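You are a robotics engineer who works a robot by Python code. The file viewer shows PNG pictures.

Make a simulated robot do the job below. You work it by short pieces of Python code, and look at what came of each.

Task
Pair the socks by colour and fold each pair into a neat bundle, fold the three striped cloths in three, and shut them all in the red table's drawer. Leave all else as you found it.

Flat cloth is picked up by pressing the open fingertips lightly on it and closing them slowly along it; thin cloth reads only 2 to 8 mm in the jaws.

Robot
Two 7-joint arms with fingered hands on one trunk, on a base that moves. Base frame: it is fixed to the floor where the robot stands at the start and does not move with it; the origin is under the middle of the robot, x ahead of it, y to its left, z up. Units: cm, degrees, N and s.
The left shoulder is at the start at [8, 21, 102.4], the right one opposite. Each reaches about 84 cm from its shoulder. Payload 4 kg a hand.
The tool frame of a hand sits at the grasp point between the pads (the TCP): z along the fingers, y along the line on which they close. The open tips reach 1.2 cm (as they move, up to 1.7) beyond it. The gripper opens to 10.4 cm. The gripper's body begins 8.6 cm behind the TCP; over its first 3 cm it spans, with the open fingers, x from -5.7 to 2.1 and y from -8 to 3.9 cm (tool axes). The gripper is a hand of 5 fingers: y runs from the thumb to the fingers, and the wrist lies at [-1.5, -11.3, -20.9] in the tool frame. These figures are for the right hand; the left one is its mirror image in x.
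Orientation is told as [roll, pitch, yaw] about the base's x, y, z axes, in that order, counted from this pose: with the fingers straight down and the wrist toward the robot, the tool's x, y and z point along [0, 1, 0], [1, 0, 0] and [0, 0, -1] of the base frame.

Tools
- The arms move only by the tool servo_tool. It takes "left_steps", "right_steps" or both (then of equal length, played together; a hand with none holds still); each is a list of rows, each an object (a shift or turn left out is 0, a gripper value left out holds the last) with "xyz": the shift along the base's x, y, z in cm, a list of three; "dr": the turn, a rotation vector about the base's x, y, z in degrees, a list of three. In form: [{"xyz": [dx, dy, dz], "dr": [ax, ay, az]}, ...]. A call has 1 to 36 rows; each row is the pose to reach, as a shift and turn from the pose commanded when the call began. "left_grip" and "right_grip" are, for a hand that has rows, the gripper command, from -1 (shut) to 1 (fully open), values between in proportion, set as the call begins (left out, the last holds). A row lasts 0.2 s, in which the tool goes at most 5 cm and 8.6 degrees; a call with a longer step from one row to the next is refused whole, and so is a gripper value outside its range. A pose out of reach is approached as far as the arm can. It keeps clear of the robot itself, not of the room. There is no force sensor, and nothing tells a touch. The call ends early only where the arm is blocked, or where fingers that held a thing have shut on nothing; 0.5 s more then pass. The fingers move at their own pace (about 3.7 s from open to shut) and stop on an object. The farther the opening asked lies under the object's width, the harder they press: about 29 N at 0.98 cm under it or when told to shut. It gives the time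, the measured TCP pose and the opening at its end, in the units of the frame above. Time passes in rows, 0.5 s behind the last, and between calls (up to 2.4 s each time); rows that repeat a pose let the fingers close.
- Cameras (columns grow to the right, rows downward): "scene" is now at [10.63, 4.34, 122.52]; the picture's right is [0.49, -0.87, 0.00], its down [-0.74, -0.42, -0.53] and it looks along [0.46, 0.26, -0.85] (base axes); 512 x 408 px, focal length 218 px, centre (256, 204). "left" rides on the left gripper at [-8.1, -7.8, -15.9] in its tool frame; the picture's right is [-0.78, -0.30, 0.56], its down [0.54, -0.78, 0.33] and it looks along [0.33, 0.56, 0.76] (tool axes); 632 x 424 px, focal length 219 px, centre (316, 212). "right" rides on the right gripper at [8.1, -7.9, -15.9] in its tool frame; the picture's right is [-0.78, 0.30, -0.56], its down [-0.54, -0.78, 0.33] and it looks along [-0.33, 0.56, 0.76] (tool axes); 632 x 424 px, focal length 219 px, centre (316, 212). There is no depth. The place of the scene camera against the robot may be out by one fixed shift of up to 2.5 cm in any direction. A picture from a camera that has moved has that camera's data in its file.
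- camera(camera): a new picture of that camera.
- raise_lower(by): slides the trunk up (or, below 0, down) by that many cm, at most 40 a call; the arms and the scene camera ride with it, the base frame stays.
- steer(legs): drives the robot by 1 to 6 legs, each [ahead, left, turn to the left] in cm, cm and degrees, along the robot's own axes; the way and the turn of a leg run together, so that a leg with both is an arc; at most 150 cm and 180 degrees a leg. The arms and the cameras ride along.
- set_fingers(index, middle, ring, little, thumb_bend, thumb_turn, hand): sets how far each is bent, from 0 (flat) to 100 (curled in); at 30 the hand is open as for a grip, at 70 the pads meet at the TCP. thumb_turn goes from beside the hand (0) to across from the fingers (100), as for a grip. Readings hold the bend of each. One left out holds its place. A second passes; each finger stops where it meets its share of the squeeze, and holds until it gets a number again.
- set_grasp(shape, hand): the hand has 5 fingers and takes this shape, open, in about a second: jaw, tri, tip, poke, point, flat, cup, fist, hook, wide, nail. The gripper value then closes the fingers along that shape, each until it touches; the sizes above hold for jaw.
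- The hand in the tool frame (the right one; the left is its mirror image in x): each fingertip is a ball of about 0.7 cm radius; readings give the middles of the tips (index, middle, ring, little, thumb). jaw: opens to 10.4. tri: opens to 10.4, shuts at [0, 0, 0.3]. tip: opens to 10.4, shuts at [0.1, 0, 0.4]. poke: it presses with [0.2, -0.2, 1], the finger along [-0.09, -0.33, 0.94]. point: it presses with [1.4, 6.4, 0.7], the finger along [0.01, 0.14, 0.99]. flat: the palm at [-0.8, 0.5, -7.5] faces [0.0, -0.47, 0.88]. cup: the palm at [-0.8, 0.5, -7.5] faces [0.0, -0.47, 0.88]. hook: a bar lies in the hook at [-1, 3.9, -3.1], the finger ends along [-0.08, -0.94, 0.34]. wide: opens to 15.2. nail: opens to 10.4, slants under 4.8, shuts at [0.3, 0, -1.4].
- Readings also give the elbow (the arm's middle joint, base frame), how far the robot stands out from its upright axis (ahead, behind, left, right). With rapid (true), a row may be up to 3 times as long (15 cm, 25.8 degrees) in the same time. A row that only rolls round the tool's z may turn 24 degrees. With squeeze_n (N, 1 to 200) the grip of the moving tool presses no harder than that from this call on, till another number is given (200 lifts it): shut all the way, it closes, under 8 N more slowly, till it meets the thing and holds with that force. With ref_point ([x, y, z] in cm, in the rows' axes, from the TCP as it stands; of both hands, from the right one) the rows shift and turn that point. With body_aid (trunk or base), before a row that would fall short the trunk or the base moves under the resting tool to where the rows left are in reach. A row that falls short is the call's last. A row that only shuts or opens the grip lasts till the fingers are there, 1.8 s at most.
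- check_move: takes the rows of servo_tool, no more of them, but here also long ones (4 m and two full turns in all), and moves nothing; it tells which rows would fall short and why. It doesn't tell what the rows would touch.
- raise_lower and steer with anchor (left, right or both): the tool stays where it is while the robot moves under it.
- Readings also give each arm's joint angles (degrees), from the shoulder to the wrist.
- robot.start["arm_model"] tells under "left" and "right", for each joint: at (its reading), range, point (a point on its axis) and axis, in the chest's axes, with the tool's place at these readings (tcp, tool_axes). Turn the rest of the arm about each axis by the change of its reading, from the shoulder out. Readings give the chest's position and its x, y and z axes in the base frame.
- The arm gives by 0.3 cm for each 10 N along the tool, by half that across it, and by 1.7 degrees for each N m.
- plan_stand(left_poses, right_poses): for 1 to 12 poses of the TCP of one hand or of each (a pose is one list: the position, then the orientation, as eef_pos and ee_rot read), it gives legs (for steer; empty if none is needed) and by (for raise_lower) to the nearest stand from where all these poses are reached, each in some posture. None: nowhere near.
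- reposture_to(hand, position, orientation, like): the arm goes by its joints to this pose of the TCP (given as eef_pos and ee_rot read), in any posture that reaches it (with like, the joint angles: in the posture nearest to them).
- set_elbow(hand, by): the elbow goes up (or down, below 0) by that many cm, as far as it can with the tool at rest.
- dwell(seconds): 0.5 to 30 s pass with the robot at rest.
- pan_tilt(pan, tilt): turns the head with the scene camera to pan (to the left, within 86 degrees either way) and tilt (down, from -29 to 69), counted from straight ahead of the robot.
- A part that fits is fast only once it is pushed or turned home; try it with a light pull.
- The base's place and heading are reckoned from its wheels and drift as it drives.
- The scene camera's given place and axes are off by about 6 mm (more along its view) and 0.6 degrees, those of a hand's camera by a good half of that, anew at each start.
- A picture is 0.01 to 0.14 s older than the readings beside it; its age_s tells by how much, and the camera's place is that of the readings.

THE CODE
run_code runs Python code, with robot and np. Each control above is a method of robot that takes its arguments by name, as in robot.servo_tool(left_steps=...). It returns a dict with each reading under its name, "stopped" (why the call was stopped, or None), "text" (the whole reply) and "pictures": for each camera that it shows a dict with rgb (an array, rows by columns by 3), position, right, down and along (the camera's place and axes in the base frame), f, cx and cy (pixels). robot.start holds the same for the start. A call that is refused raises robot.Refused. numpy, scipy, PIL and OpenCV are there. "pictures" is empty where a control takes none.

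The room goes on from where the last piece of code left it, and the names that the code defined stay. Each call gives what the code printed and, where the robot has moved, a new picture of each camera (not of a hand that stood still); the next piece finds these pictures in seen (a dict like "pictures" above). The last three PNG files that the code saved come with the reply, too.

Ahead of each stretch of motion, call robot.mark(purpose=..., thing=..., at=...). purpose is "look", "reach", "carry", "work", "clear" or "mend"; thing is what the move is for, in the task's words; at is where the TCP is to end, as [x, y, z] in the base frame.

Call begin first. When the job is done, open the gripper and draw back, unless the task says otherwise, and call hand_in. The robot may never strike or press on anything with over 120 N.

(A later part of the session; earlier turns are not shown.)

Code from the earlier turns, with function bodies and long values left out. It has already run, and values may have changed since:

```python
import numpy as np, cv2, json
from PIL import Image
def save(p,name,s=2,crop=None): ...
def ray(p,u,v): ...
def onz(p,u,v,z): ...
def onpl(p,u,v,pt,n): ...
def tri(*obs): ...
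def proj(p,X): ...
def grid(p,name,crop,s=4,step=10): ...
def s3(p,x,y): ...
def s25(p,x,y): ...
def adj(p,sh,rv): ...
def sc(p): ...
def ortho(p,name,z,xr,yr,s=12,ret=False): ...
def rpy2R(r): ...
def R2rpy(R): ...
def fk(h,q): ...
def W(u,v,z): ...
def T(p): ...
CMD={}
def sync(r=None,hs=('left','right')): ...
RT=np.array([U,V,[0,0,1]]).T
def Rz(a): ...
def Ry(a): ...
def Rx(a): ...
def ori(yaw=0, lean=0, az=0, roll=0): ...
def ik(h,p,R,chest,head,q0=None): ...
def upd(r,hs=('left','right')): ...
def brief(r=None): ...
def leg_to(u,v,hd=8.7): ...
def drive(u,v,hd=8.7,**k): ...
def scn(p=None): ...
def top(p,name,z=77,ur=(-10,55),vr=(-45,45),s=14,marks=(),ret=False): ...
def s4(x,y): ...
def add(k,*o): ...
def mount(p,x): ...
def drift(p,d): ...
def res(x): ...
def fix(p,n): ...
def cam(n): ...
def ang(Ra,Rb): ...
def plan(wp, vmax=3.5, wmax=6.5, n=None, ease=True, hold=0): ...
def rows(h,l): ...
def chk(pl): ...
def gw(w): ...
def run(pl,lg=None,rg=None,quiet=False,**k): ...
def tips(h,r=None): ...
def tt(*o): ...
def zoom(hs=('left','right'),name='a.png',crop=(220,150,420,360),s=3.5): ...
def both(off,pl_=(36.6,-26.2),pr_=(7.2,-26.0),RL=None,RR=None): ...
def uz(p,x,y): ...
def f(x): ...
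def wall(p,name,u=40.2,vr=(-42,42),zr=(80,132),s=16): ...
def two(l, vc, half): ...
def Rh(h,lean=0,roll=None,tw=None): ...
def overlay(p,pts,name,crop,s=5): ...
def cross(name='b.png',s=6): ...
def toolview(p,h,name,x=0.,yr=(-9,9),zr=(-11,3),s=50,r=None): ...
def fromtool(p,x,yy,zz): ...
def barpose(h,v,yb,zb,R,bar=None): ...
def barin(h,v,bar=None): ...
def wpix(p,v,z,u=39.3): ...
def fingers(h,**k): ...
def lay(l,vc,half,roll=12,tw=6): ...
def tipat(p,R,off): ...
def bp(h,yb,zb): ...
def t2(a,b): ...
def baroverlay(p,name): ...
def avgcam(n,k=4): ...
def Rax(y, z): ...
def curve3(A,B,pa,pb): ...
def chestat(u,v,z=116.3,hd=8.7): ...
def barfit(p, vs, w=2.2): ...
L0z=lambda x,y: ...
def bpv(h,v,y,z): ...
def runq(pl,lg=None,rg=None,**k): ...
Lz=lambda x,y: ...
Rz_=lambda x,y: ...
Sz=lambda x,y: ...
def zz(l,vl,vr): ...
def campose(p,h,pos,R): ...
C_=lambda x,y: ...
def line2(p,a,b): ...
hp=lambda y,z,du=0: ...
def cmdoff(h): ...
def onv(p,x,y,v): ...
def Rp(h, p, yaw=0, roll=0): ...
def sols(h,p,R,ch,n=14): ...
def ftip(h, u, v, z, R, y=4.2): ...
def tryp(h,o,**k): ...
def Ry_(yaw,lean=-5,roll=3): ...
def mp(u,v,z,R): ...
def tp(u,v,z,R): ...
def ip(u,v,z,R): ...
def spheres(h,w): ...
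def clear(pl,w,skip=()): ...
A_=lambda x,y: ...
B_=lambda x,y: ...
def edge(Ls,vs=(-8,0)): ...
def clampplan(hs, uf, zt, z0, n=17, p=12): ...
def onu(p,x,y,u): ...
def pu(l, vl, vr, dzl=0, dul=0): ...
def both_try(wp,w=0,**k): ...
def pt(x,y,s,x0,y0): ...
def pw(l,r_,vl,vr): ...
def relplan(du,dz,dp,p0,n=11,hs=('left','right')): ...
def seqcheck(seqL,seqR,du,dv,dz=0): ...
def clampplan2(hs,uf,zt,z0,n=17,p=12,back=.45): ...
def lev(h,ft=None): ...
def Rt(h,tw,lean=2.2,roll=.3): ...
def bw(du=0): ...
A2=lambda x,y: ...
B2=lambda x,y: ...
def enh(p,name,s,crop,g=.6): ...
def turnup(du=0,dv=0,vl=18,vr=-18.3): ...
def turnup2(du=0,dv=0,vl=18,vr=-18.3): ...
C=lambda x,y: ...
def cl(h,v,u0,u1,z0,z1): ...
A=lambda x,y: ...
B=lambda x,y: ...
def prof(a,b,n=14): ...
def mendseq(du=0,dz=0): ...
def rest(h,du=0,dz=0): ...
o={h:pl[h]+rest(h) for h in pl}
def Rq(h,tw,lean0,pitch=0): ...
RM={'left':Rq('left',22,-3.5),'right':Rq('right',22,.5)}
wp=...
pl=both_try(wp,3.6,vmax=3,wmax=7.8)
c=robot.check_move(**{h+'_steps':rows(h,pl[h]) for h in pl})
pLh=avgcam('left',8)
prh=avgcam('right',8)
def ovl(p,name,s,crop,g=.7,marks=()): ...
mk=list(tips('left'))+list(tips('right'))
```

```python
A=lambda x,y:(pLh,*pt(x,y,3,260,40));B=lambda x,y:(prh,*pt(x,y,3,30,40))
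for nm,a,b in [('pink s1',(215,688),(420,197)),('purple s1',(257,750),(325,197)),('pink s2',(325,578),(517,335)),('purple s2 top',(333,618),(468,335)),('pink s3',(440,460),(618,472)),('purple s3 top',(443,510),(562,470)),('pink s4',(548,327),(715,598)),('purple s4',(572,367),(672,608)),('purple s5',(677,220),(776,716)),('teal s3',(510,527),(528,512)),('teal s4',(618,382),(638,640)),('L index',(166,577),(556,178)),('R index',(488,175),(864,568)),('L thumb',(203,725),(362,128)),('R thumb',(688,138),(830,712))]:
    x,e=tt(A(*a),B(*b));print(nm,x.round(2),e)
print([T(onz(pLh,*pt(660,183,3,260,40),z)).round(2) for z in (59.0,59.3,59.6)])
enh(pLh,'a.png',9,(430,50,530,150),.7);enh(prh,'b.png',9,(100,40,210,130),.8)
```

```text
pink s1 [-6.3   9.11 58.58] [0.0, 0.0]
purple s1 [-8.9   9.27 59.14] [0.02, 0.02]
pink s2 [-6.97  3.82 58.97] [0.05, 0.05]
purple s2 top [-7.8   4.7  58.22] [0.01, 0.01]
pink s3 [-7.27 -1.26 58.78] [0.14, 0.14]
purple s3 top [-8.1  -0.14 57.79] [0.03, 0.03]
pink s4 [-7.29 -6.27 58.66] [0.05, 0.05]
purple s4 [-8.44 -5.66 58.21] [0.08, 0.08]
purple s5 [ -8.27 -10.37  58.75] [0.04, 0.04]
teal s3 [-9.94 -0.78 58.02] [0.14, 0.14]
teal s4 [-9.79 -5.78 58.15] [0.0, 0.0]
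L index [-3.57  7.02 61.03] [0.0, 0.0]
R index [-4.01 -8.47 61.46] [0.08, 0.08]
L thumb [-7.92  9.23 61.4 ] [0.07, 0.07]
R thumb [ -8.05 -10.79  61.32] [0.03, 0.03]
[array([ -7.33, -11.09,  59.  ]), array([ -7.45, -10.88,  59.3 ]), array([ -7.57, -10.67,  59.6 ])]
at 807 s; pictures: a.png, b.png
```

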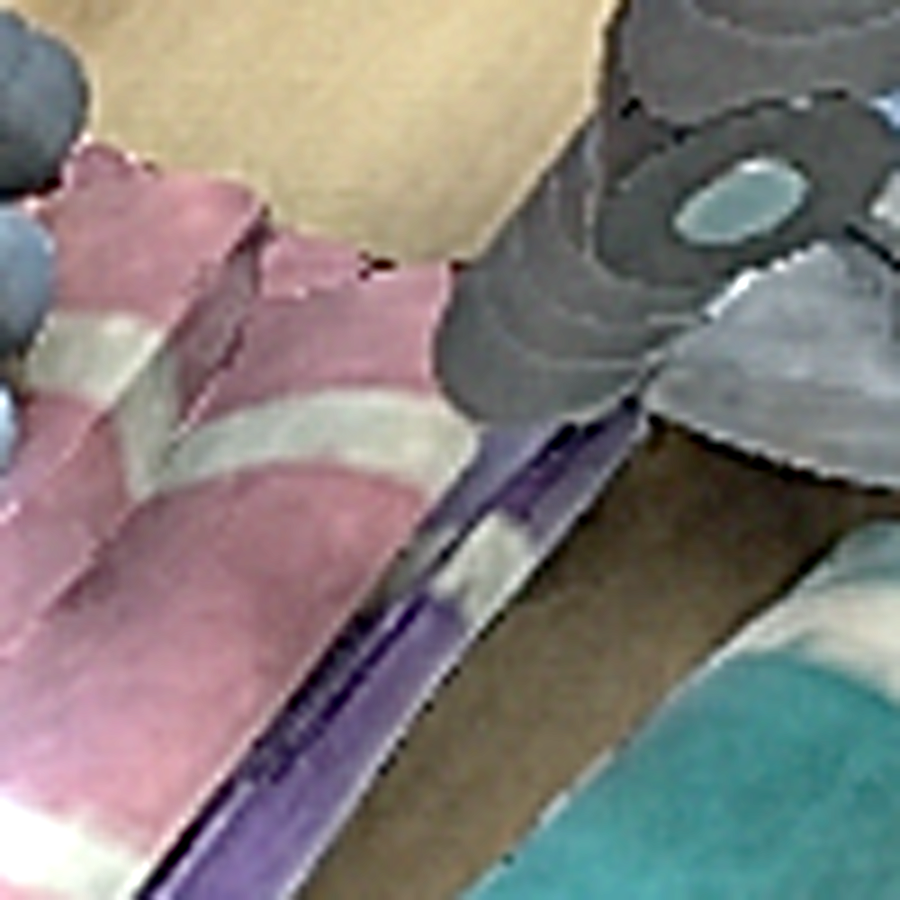

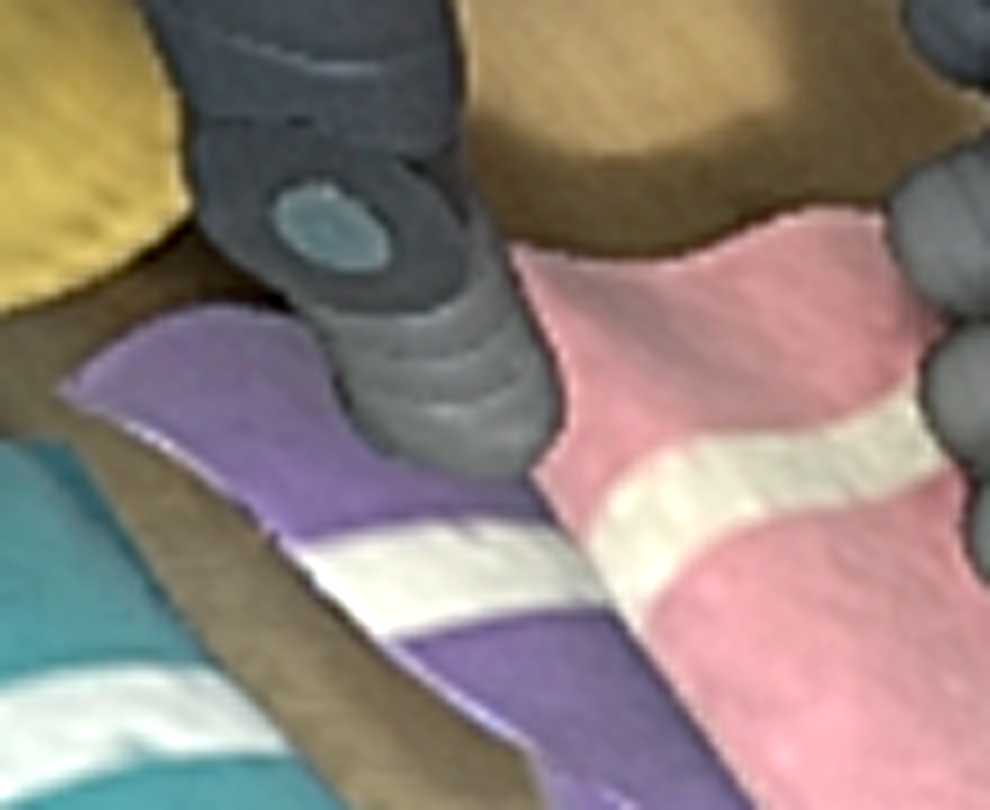

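```python
RM={'left':Rq('left',22,-2.5),'right':Rq('right',22,.5)}
wp={'left':[((-5.2,7.9,61.3),RM['left']),((-5.1,7.9,60.1),None)],'right':[((-5.95,-9.5,61.2),RM['right']),((-5.9,-9.4,60.05),None)]}
pl=both_try(wp,3.2,vmax=.7)
c=robot.check_move(**{h+'_steps':rows(h,pl[h]) for h in pl});assert c['text'].startswith('every row')
r=runq(pl)
print(tips('left').round(2),tips('right').round(2))
pLh=avgcam('left',8);prh=avgcam('right',8);enh(pLh,'a.png',3,(260,40,600,360),.7);enh(prh,'b.png',3,(30,40,370,360),.7)
```

```text
6 ['every row is in reach']
{('left', 'top'): (1.0, 'row', 0, 'sph', 24), ('left', 'floor'): (0.6, 'row', 5, 'sph', 5), ('right', 'top'): (2.0, 'row', 0, 'sph', 24), ('right', 'floor'): (0.7, 'row', 5, 'sph', 5), 'hands': 2.3}
t 808.3 stopped None base [-48.11  -0.29] 8.8 chest z 116.27
  left [-5.17  7.86 60.13] cmd [-5.1  7.9 60.1] rpy [ -0.1   3.  -21.9] w 3.1 elb [-42.  24.  86.] q [  82.    5. -104.   78.    5.  -43.   -1.]
  right [-5.94 -9.38 60.08] cmd [-5.9  -9.4  60.05] rpy [ 0.3 -0.3 22.1] w 3.37 elb [-42. -30.  88.] q [  86.   15. -118.   80.    7.  -37.   11.]
[[-3.25  6.45 59.58]
 [-2.67  8.09 59.55]
 [-1.9   9.53 60.02]
 [-1.12 10.84 61.17]
 [-7.42  8.78 59.98]] [[ -4.04  -7.98  59.66]
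 [ -3.35  -9.52  59.69]
 [ -2.74 -10.92  60.02]
 [ -2.07 -12.4   61.22]
 [ -8.07 -10.28  59.86]]
at 808 s; pictures: scene, right, left, a.png, b.png
```

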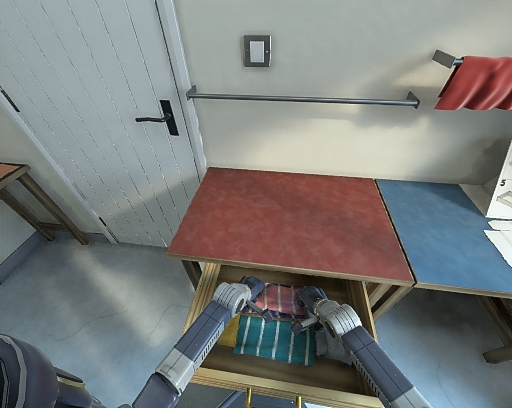

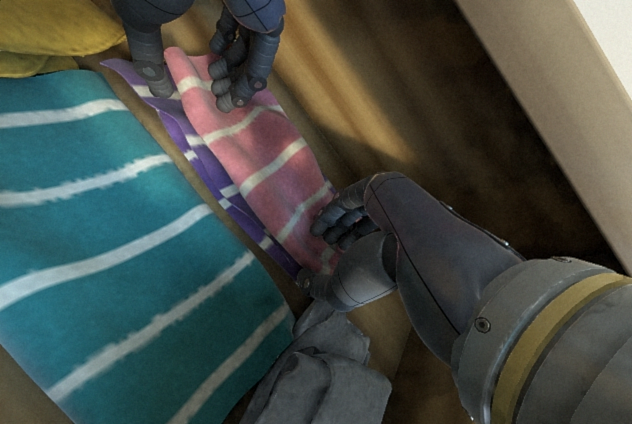

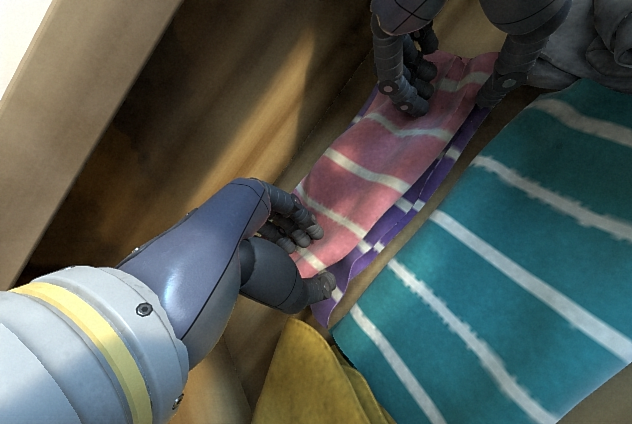

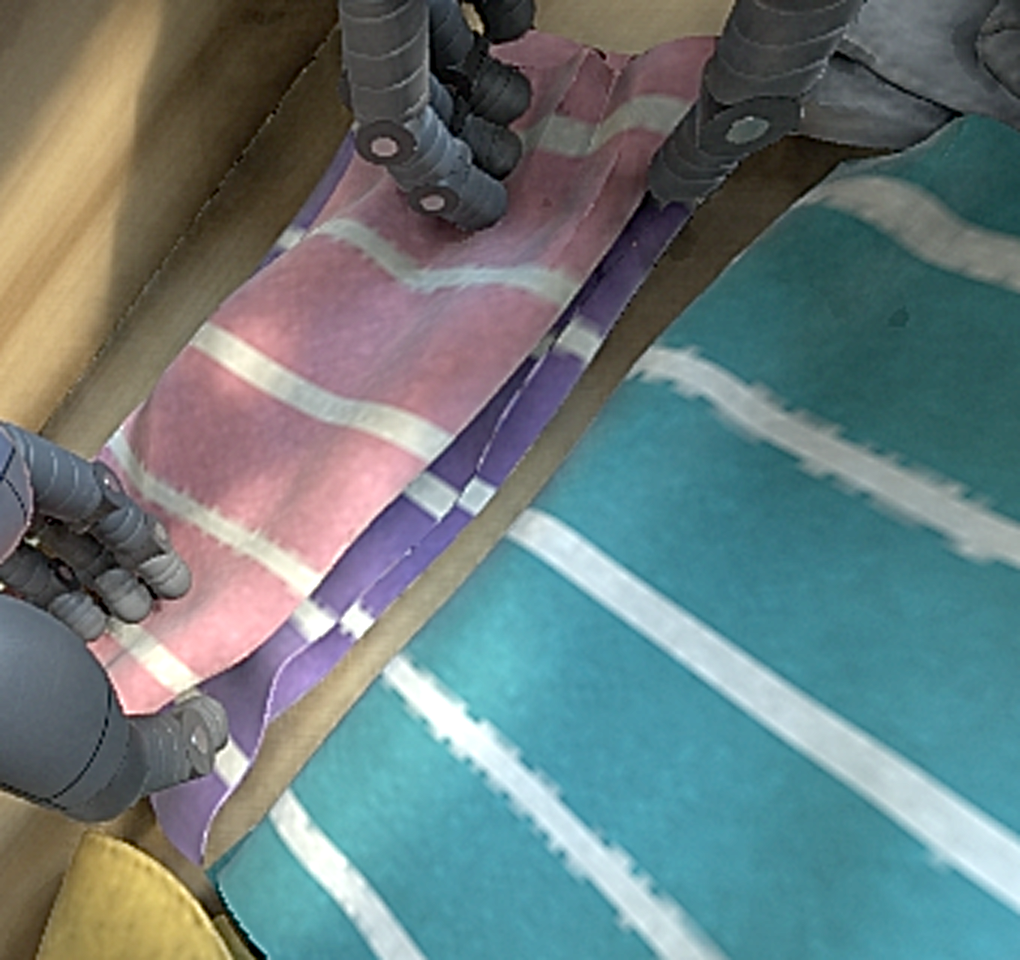

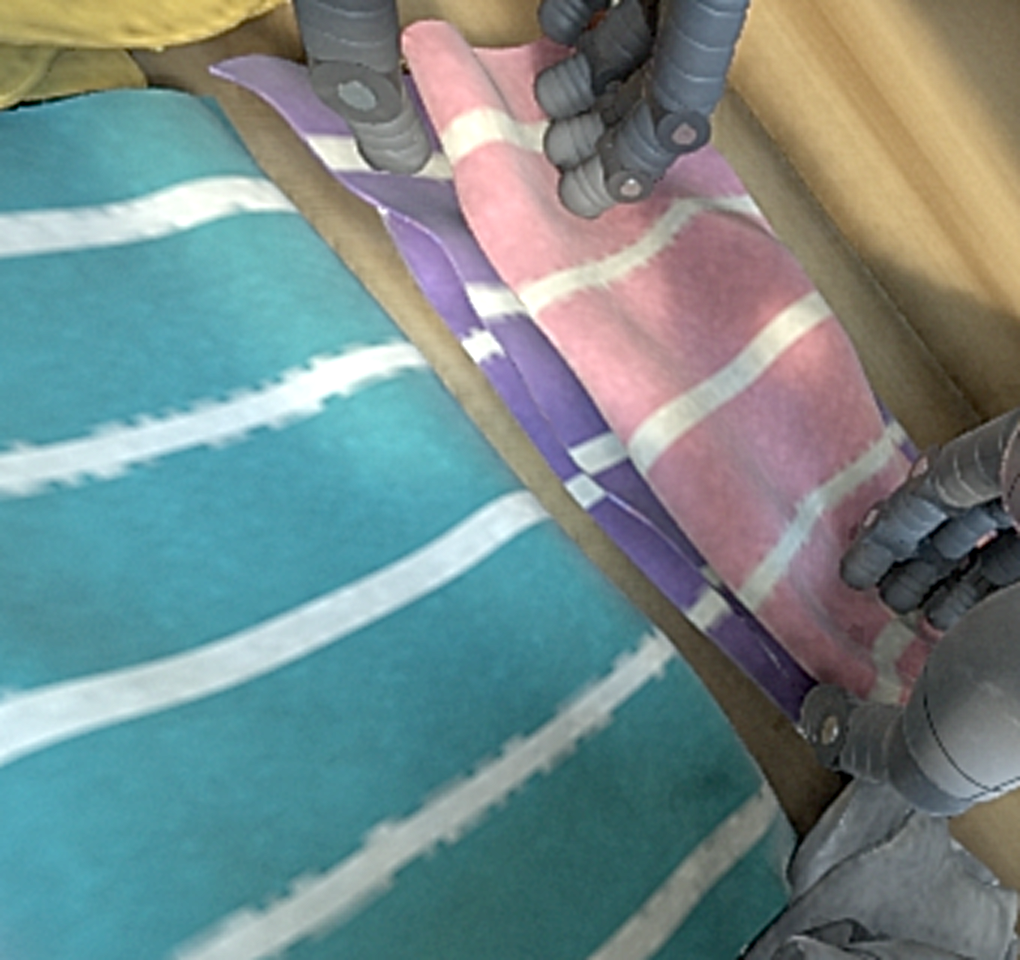

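```python
for nm,a,b in [('pink s1',(190,685),(452,155)),('purple s1',(238,775),(322,153)),('pink s2',(315,585),(528,305)),('pink s3',(442,450),(640,462)),('pink s4',(570,295),(745,600)),('purple s4',(590,345),(697,612)),('L index',(166,577),(583,193)),('R index',(480,205),(864,568)),('L thumb',(203,725),(395,143)),('R thumb',(680,172),(830,712))]:
    x,e=tt(A(*a),B(*b));print(nm,(x+[-.4,0,.6]).round(2),e)
enh(pLh,'a.png',9,(420,35,530,150),.55);enh(prh,'b.png',8,(120,30,260,150),.8);enh(prh,'c.png',9,(265,210,365,310),.5)
```

```text
pink s1 [-6.35  8.58 59.73] [0.09, 0.09]
purple s1 [-9.22  9.28 59.66] [0.06, 0.06]
pink s2 [-7.48  3.84 59.78] [0.08, 0.08]
pink s3 [-7.66 -1.29 59.35] [0.12, 0.12]
pink s4 [-8.01 -6.21 59.86] [0.03, 0.03]
purple s4 [-8.89 -5.66 58.86] [0.04, 0.04]
L index [-3.12  6.85 59.37] [0.01, 0.01]
R index [-3.89 -8.01 59.64] [0.1, 0.1]
L thumb [-7.61  9.   59.96] [0.07, 0.07]
R thumb [ -8.01 -10.35  59.5 ] [0.08, 0.08]
at 808 s; pictures: a.png, b.png, c.png
```

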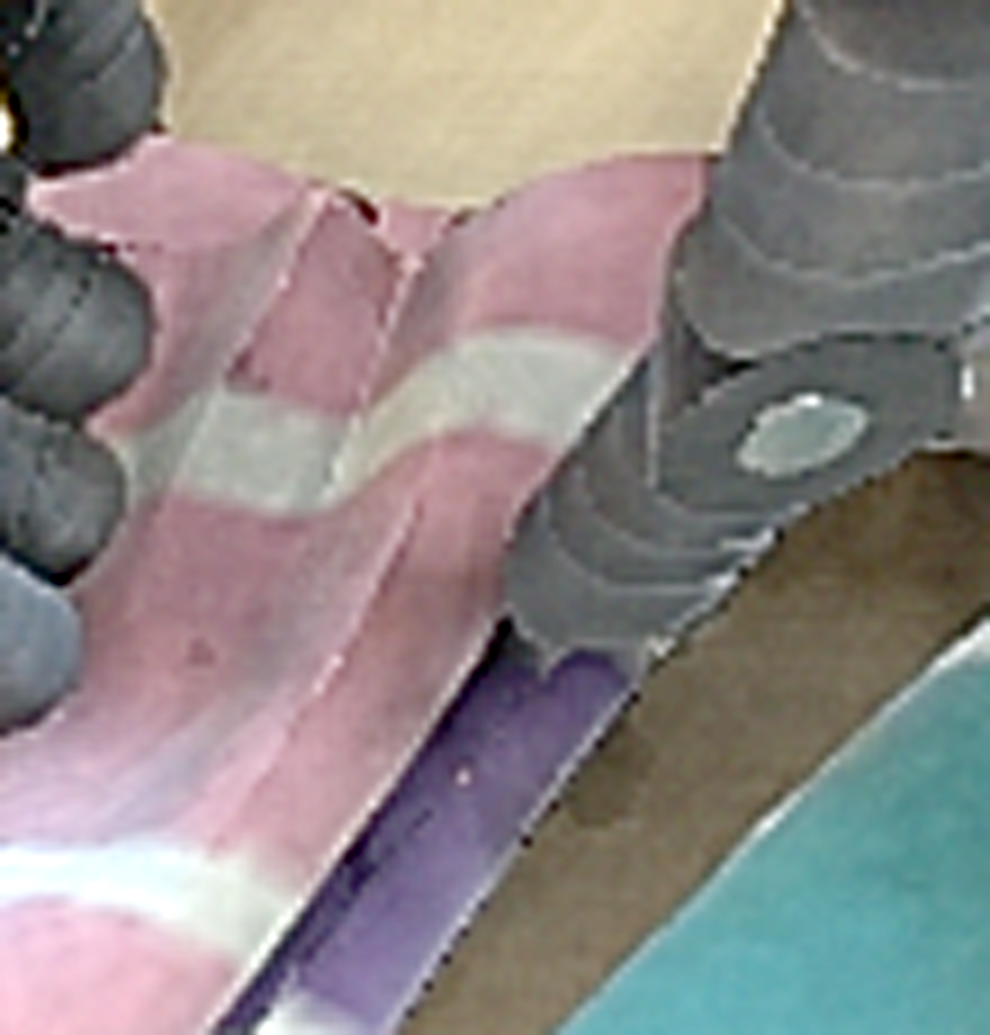

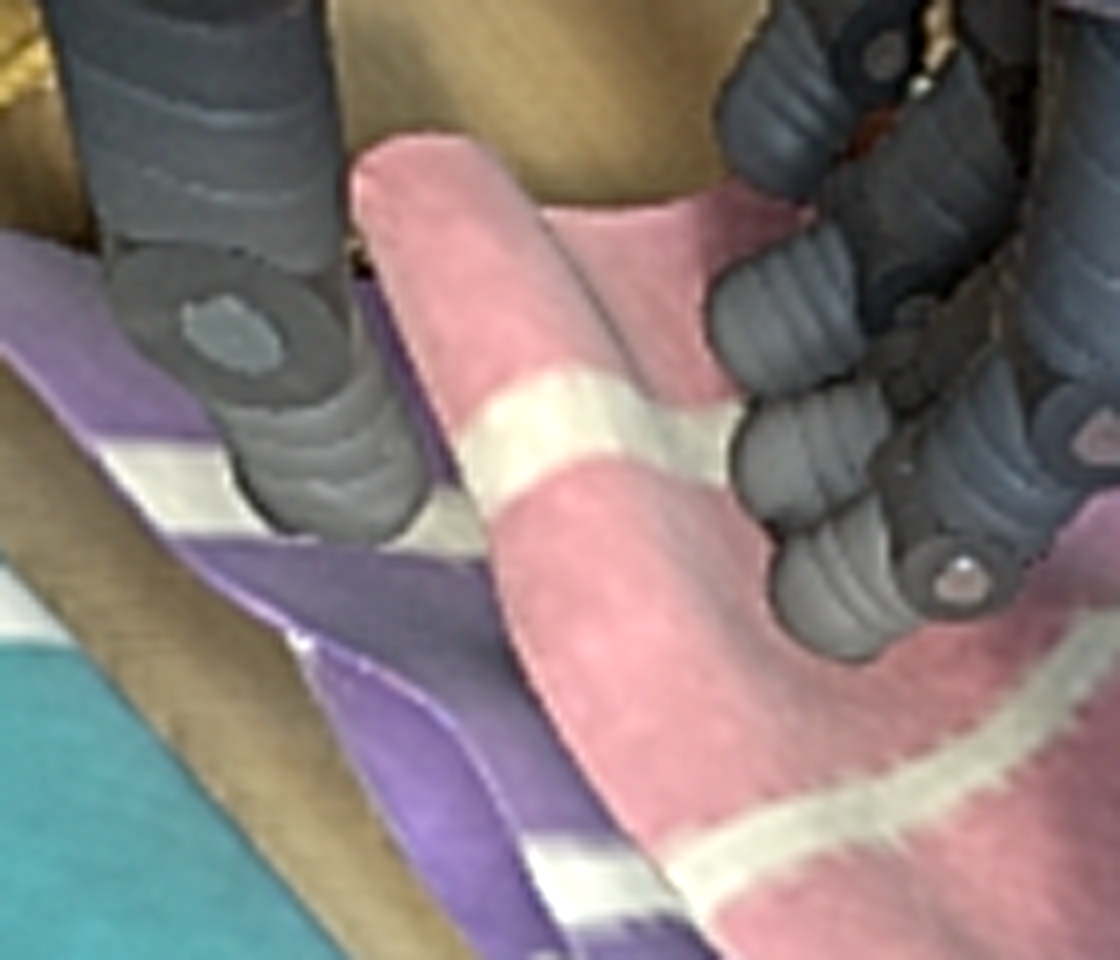

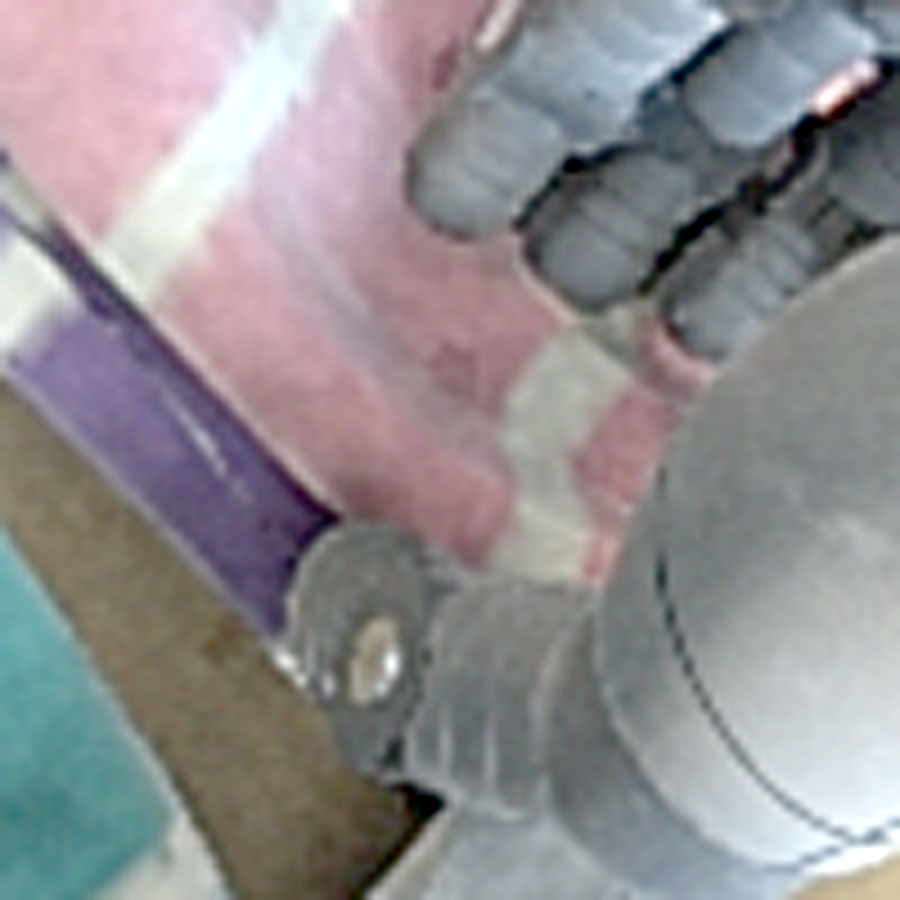

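```python
pl={}
for h,l0,l1 in (('left',-2.5,-6),('right',.5,-4)):
    p0_,R0=CMD[h];F=p0_+R0@np.array([0,2.3,.45]);L=[]
    for i in range(11):
        s=min(1,(i+1)/6);R=Rq(h,22,l0+(l1-l0)*min(1,(i+1)/2));y=2.3-1.35*s
        L.append((F+np.array([0,0,.15*s])-R@np.array([0,y,.45]),R))
    pl[h]=L
clear(pl,1);c=robot.check_move(**{h+'_steps':rows(h,pl[h]) for h in pl});assert c['text'].startswith('every row')
r=runq(pl,-1,-1,squeeze_n=200)
print(tips('left').round(2),tips('right').round(2))
pLh=avgcam('left',8);prh=avgcam('right',8);enh(pLh,'a.png',3,(260,30,600,350),.6);enh(prh,'b.png',3,(30,30,370,350),.7)
```

```text
{('left', 'top'): (0.4, 'row', 5, 'sph', 25), ('left', 'floor'): (0.7, 'row', 0, 'sph', 5), ('right', 'top'): (1.7, 'row', 10, 'sph', 25), ('right', 'floor'): (0.7, 'row', 0, 'sph', 5), 'hands': 0.4}
t 811.1 stopped None base [-48.11  -0.29] 8.8 chest z 116.32
  left [-3.88  7.39 60.24] cmd [-3.82  7.38 60.25] rpy [  0.    6.3 -21.9] w 0.0 elb [-41.  14.  87.] q [  98.  -13. -100.   75.   -2.  -48.  -22.]
  right [-4.63 -8.86 60.31] cmd [-4.61 -8.88 60.29] rpy [ 0.2  4.1 21.6] w 0.0 elb [-40. -26.  87.] q [ 66.   9. -92.  78.   8. -44.   2.]
[[-3.84  6.62 59.81]
 [-3.05  8.3  59.7 ]
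 [-2.83 10.02 60.12]
 [-1.98 11.26 61.42]
 [-4.81  7.7  59.96]] [[ -4.67  -8.16  59.8 ]
 [ -4.05  -9.82  59.8 ]
 [ -3.61 -11.33  60.3 ]
 [ -2.78 -12.71  61.46]
 [ -5.6   -9.11  60.07]]
at 811 s; pictures: scene, right, left, a.png, b.png
```

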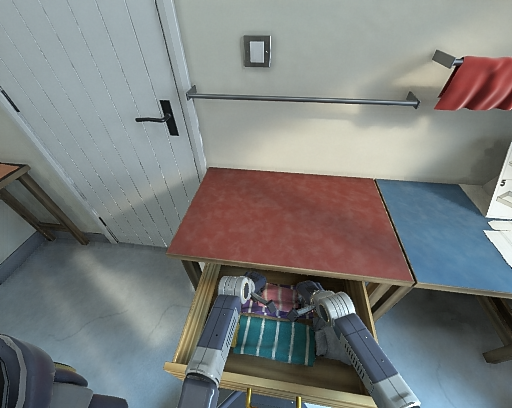

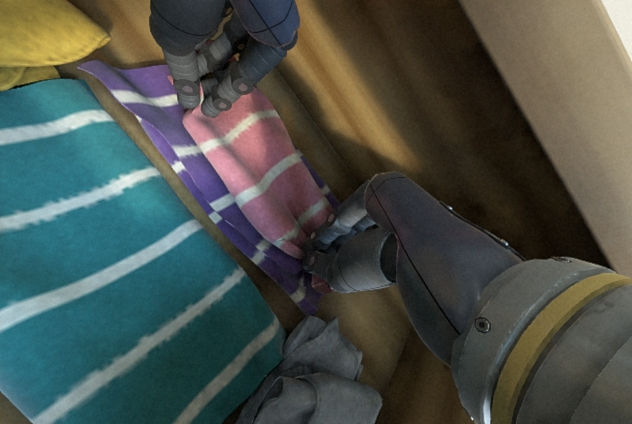

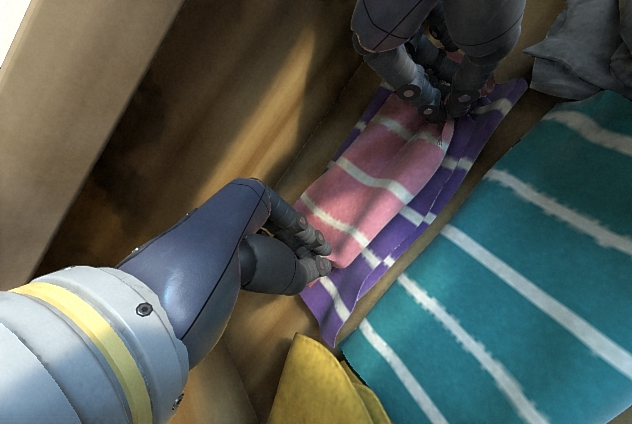

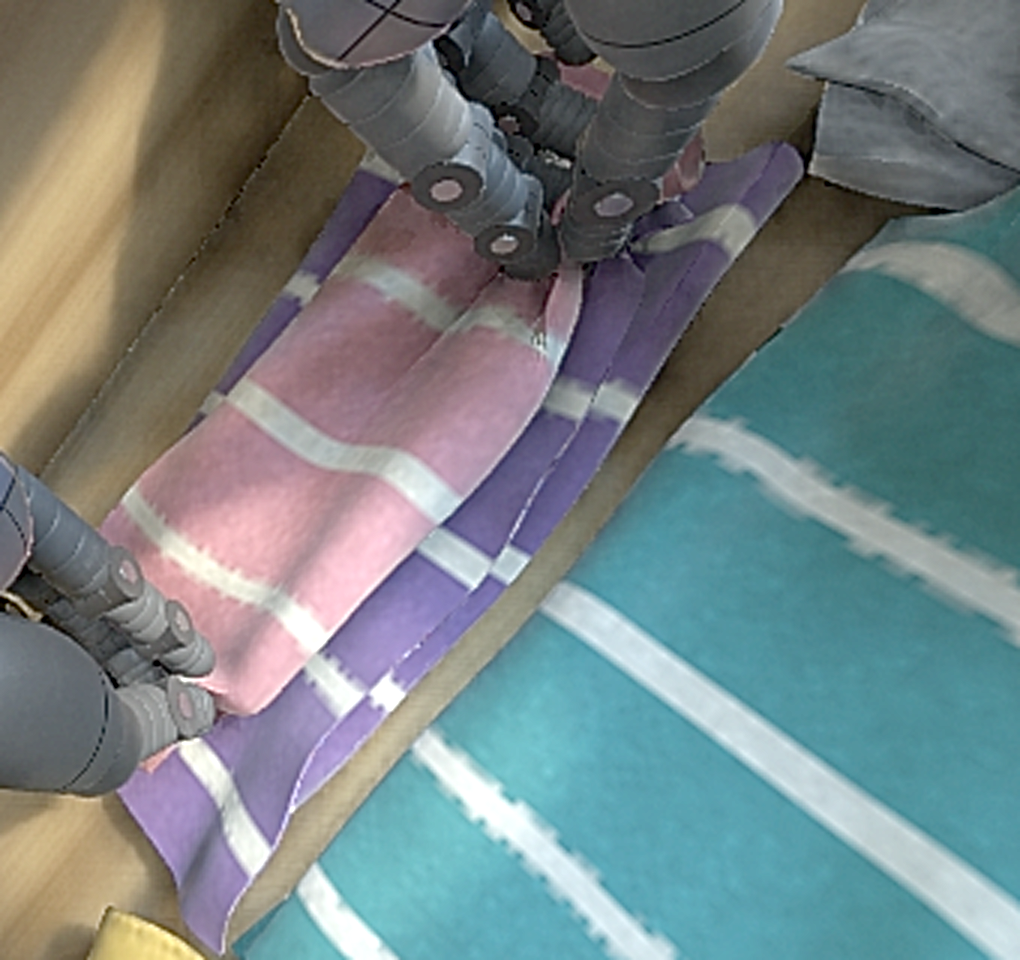

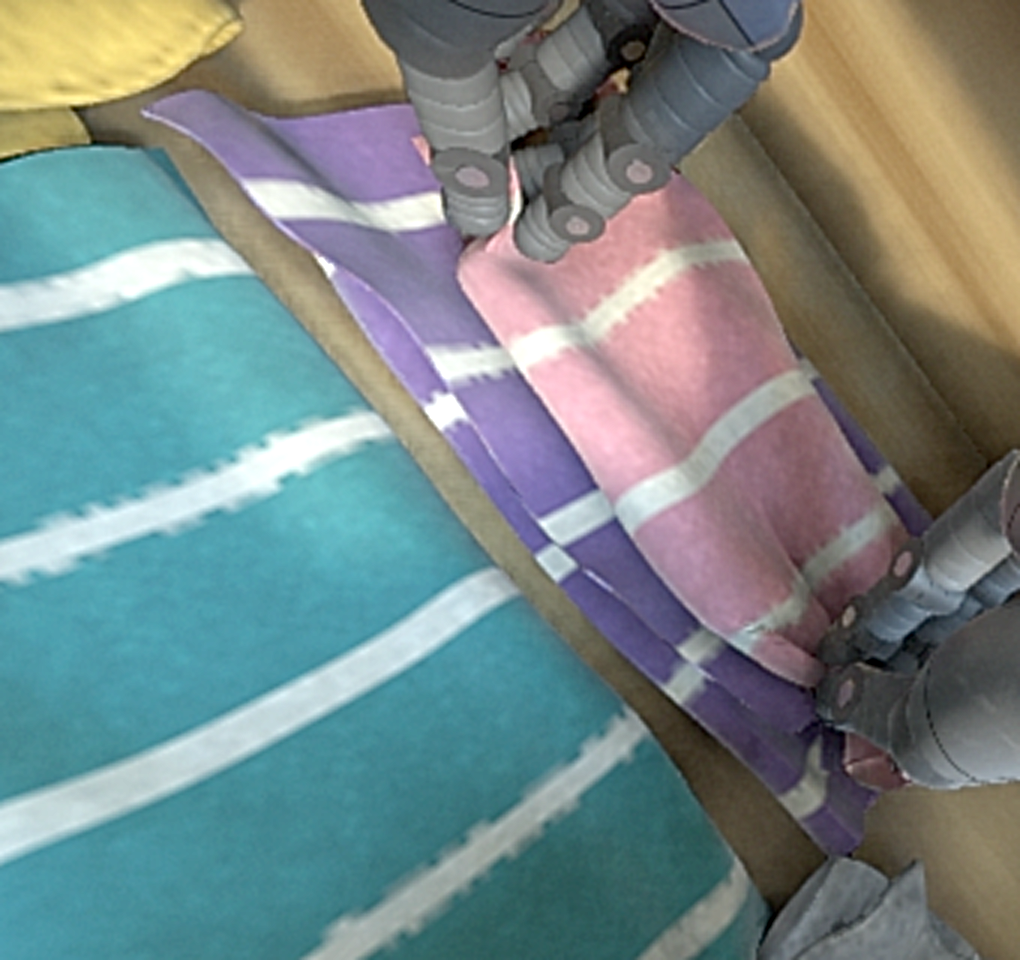

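```python
sync(r)
wp={'left':[((-4.9,7.7,62.4),Rq('left',22,-3))],'right':[((-5.5,-9.2,62.5),Rq('right',22,-2))]}
pl=both_try(wp,0.3,vmax=.7)
c=robot.check_move(**{h+'_steps':rows(h,pl[h]) for h in pl});assert c['text'].startswith('every row')
r=runq(pl)
pLh=avgcam('left',8);prh=avgcam('right',8);enh(pLh,'a.png',3,(260,30,600,350),.6);enh(prh,'b.png',3,(30,30,370,350),.7)
```

```text
6 ['every row is in reach']
{('left', 'top'): (0.2, 'row', 5, 'sph', 24), ('left', 'floor'): (1.0, 'row', 0, 'sph', 5), ('right', 'top'): (0.8, 'row', 5, 'sph', 24), ('right', 'floor'): (1.1, 'row', 0, 'sph', 5), 'hands': 0.3}
t 812.8 stopped None base [-48.11  -0.29] 8.8 chest z 116.36
  left [-4.89  7.6  62.39] cmd [-4.9  7.7 62.4] rpy [ -0.2   3.1 -21.9] w 0.0 elb [-43.  19.  86.] q [ 68.  -5. -79.  82.   3. -48. -14.]
  right [-5.56 -9.24 62.52] cmd [-5.5 -9.2 62.5] rpy [ 0.4  2.2 22. ] w 0.0 elb [-41. -28.  87.] q [  83.   12. -111.   84.    8.  -45.    6.]
at 813 s; pictures: scene, right, left, a.png, b.png
```

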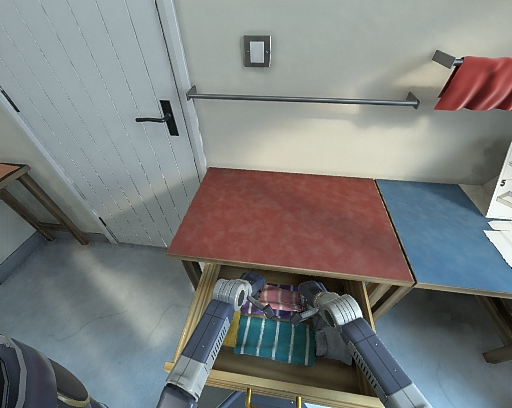

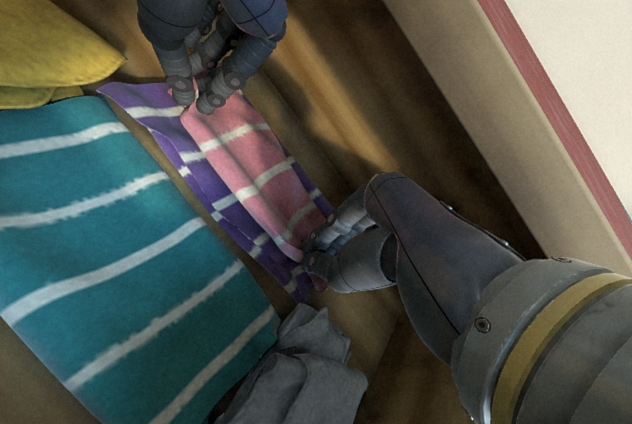

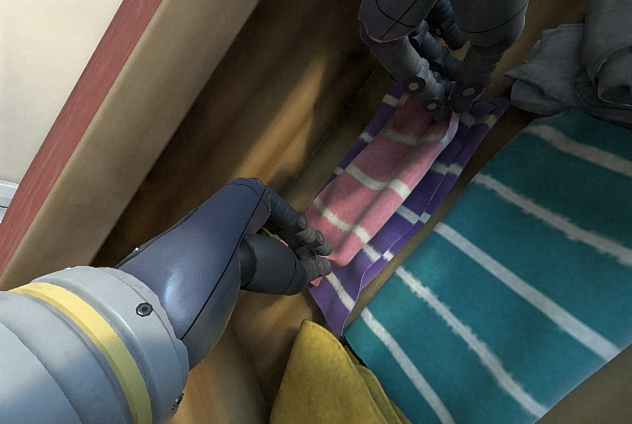

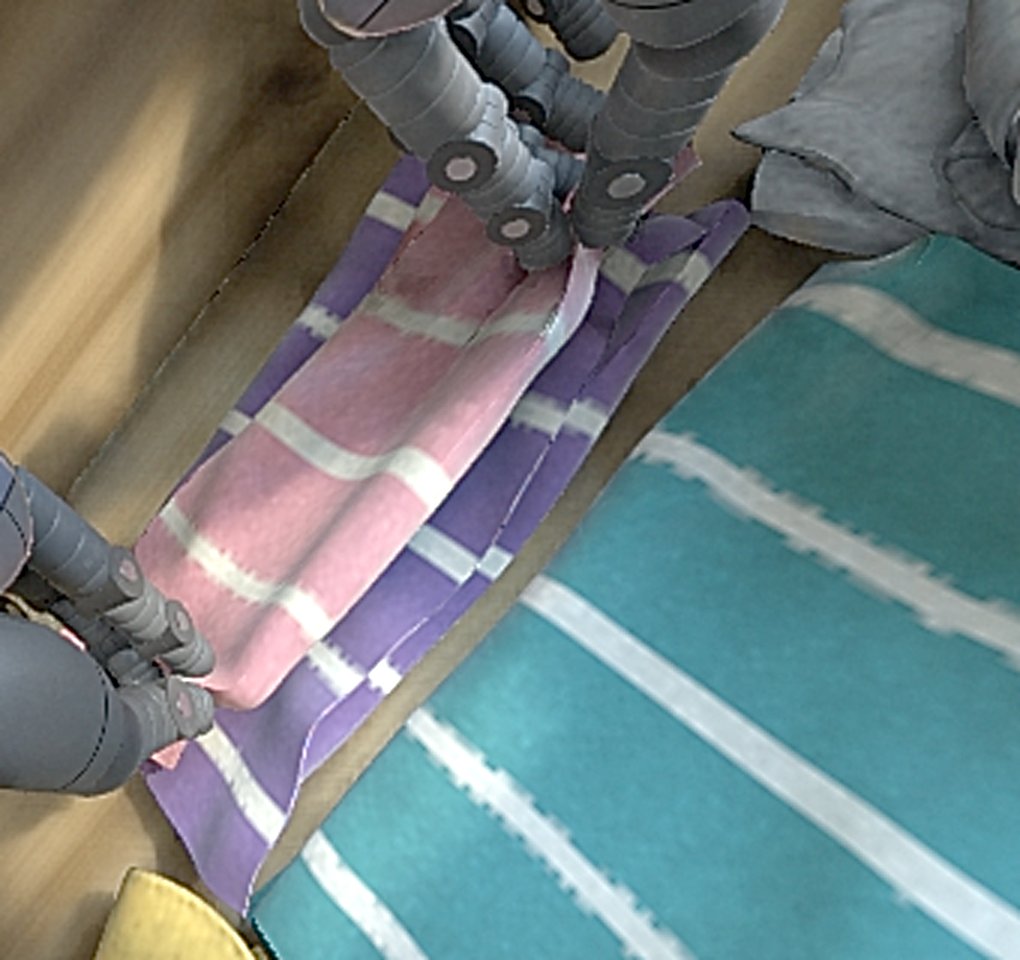

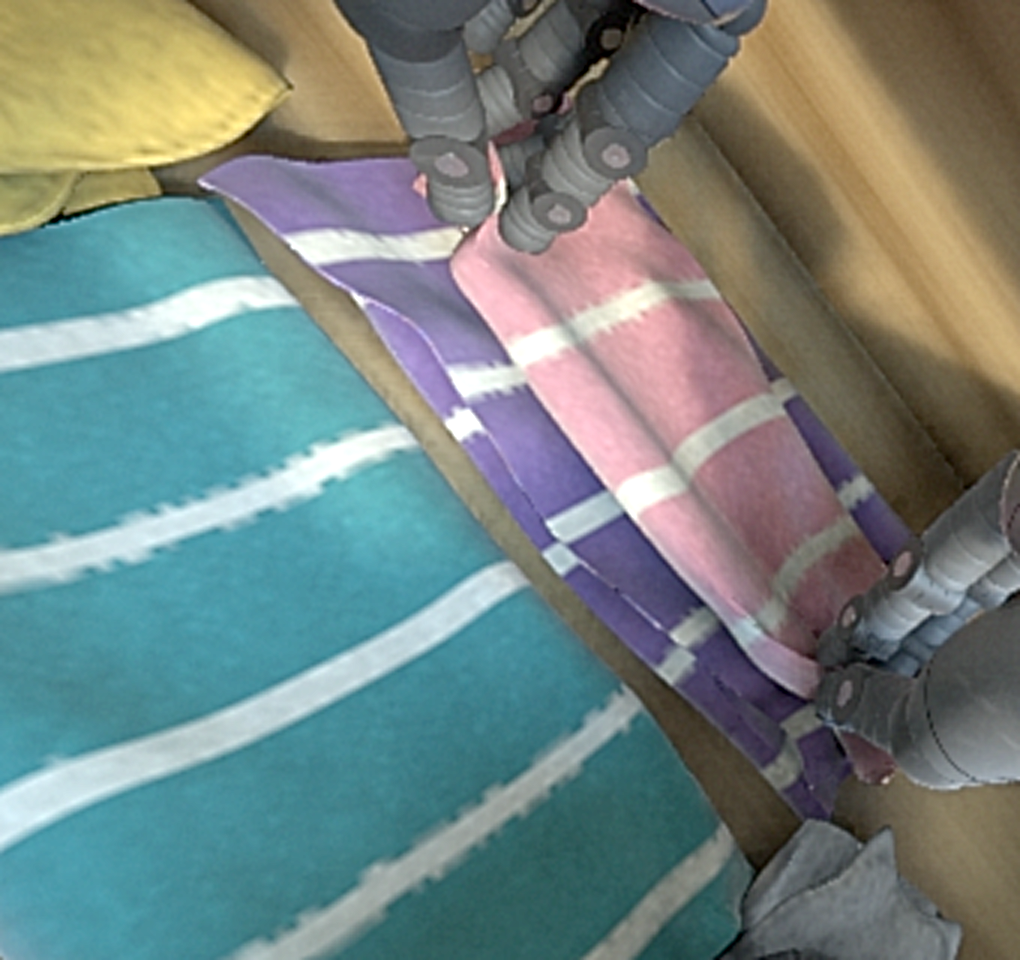

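```python
wp={'left':[((-7.3,8.0,64),Rq('left',22,-2,-1)),((-11.5,8.4,65),Rq('left',22,-2,-5))],'right':[((-7.9,-8.9,64),Rq('right',22,-2,-1)),((-12,-8.5,65),Rq('right',22,-2,-5))]}
pl=both_try(wp,0.3,vmax=1.1)
c=robot.check_move(**{h+'_steps':rows(h,pl[h]) for h in pl});assert c['text'].startswith('every row')
r=runq(pl)
pLh=avgcam('left',8);prh=avgcam('right',8);ps=avgcam('scene',6);enh(pLh,'a.png',3,(230,20,570,340),.6);enh(prh,'b.png',3,(60,20,400,340),.7);save(ps,'c.png',8,(225,270,335,370))
```

```text
9 ['every row is in reach']
{('left', 'top'): (0.3, 'row', 0, 'sph', 24), ('right', 'top'): (0.9, 'row', 0, 'sph', 24), 'hands': 1.5}
t 815.3 stopped None base [-48.11  -0.29] 8.8 chest z 116.31
  left [-11.47   8.33  65.04] cmd [-11.5   8.4  65. ] rpy [ -2.3   6.7 -22.1] w 0.0 elb [-49.  11.  89.] q [ 56. -23. -52.  97.  -0. -57. -32.]
  right [-12.05  -8.52  64.97] cmd [-12.   -8.5  65. ] rpy [ 2.   6.3 22.3] w 0.0 elb [-41. -35.  89.] q [  88.   24. -130.   97.    8.  -52.   25.]
at 815 s; pictures: scene, right, left, a.png, b.png, c.png
```

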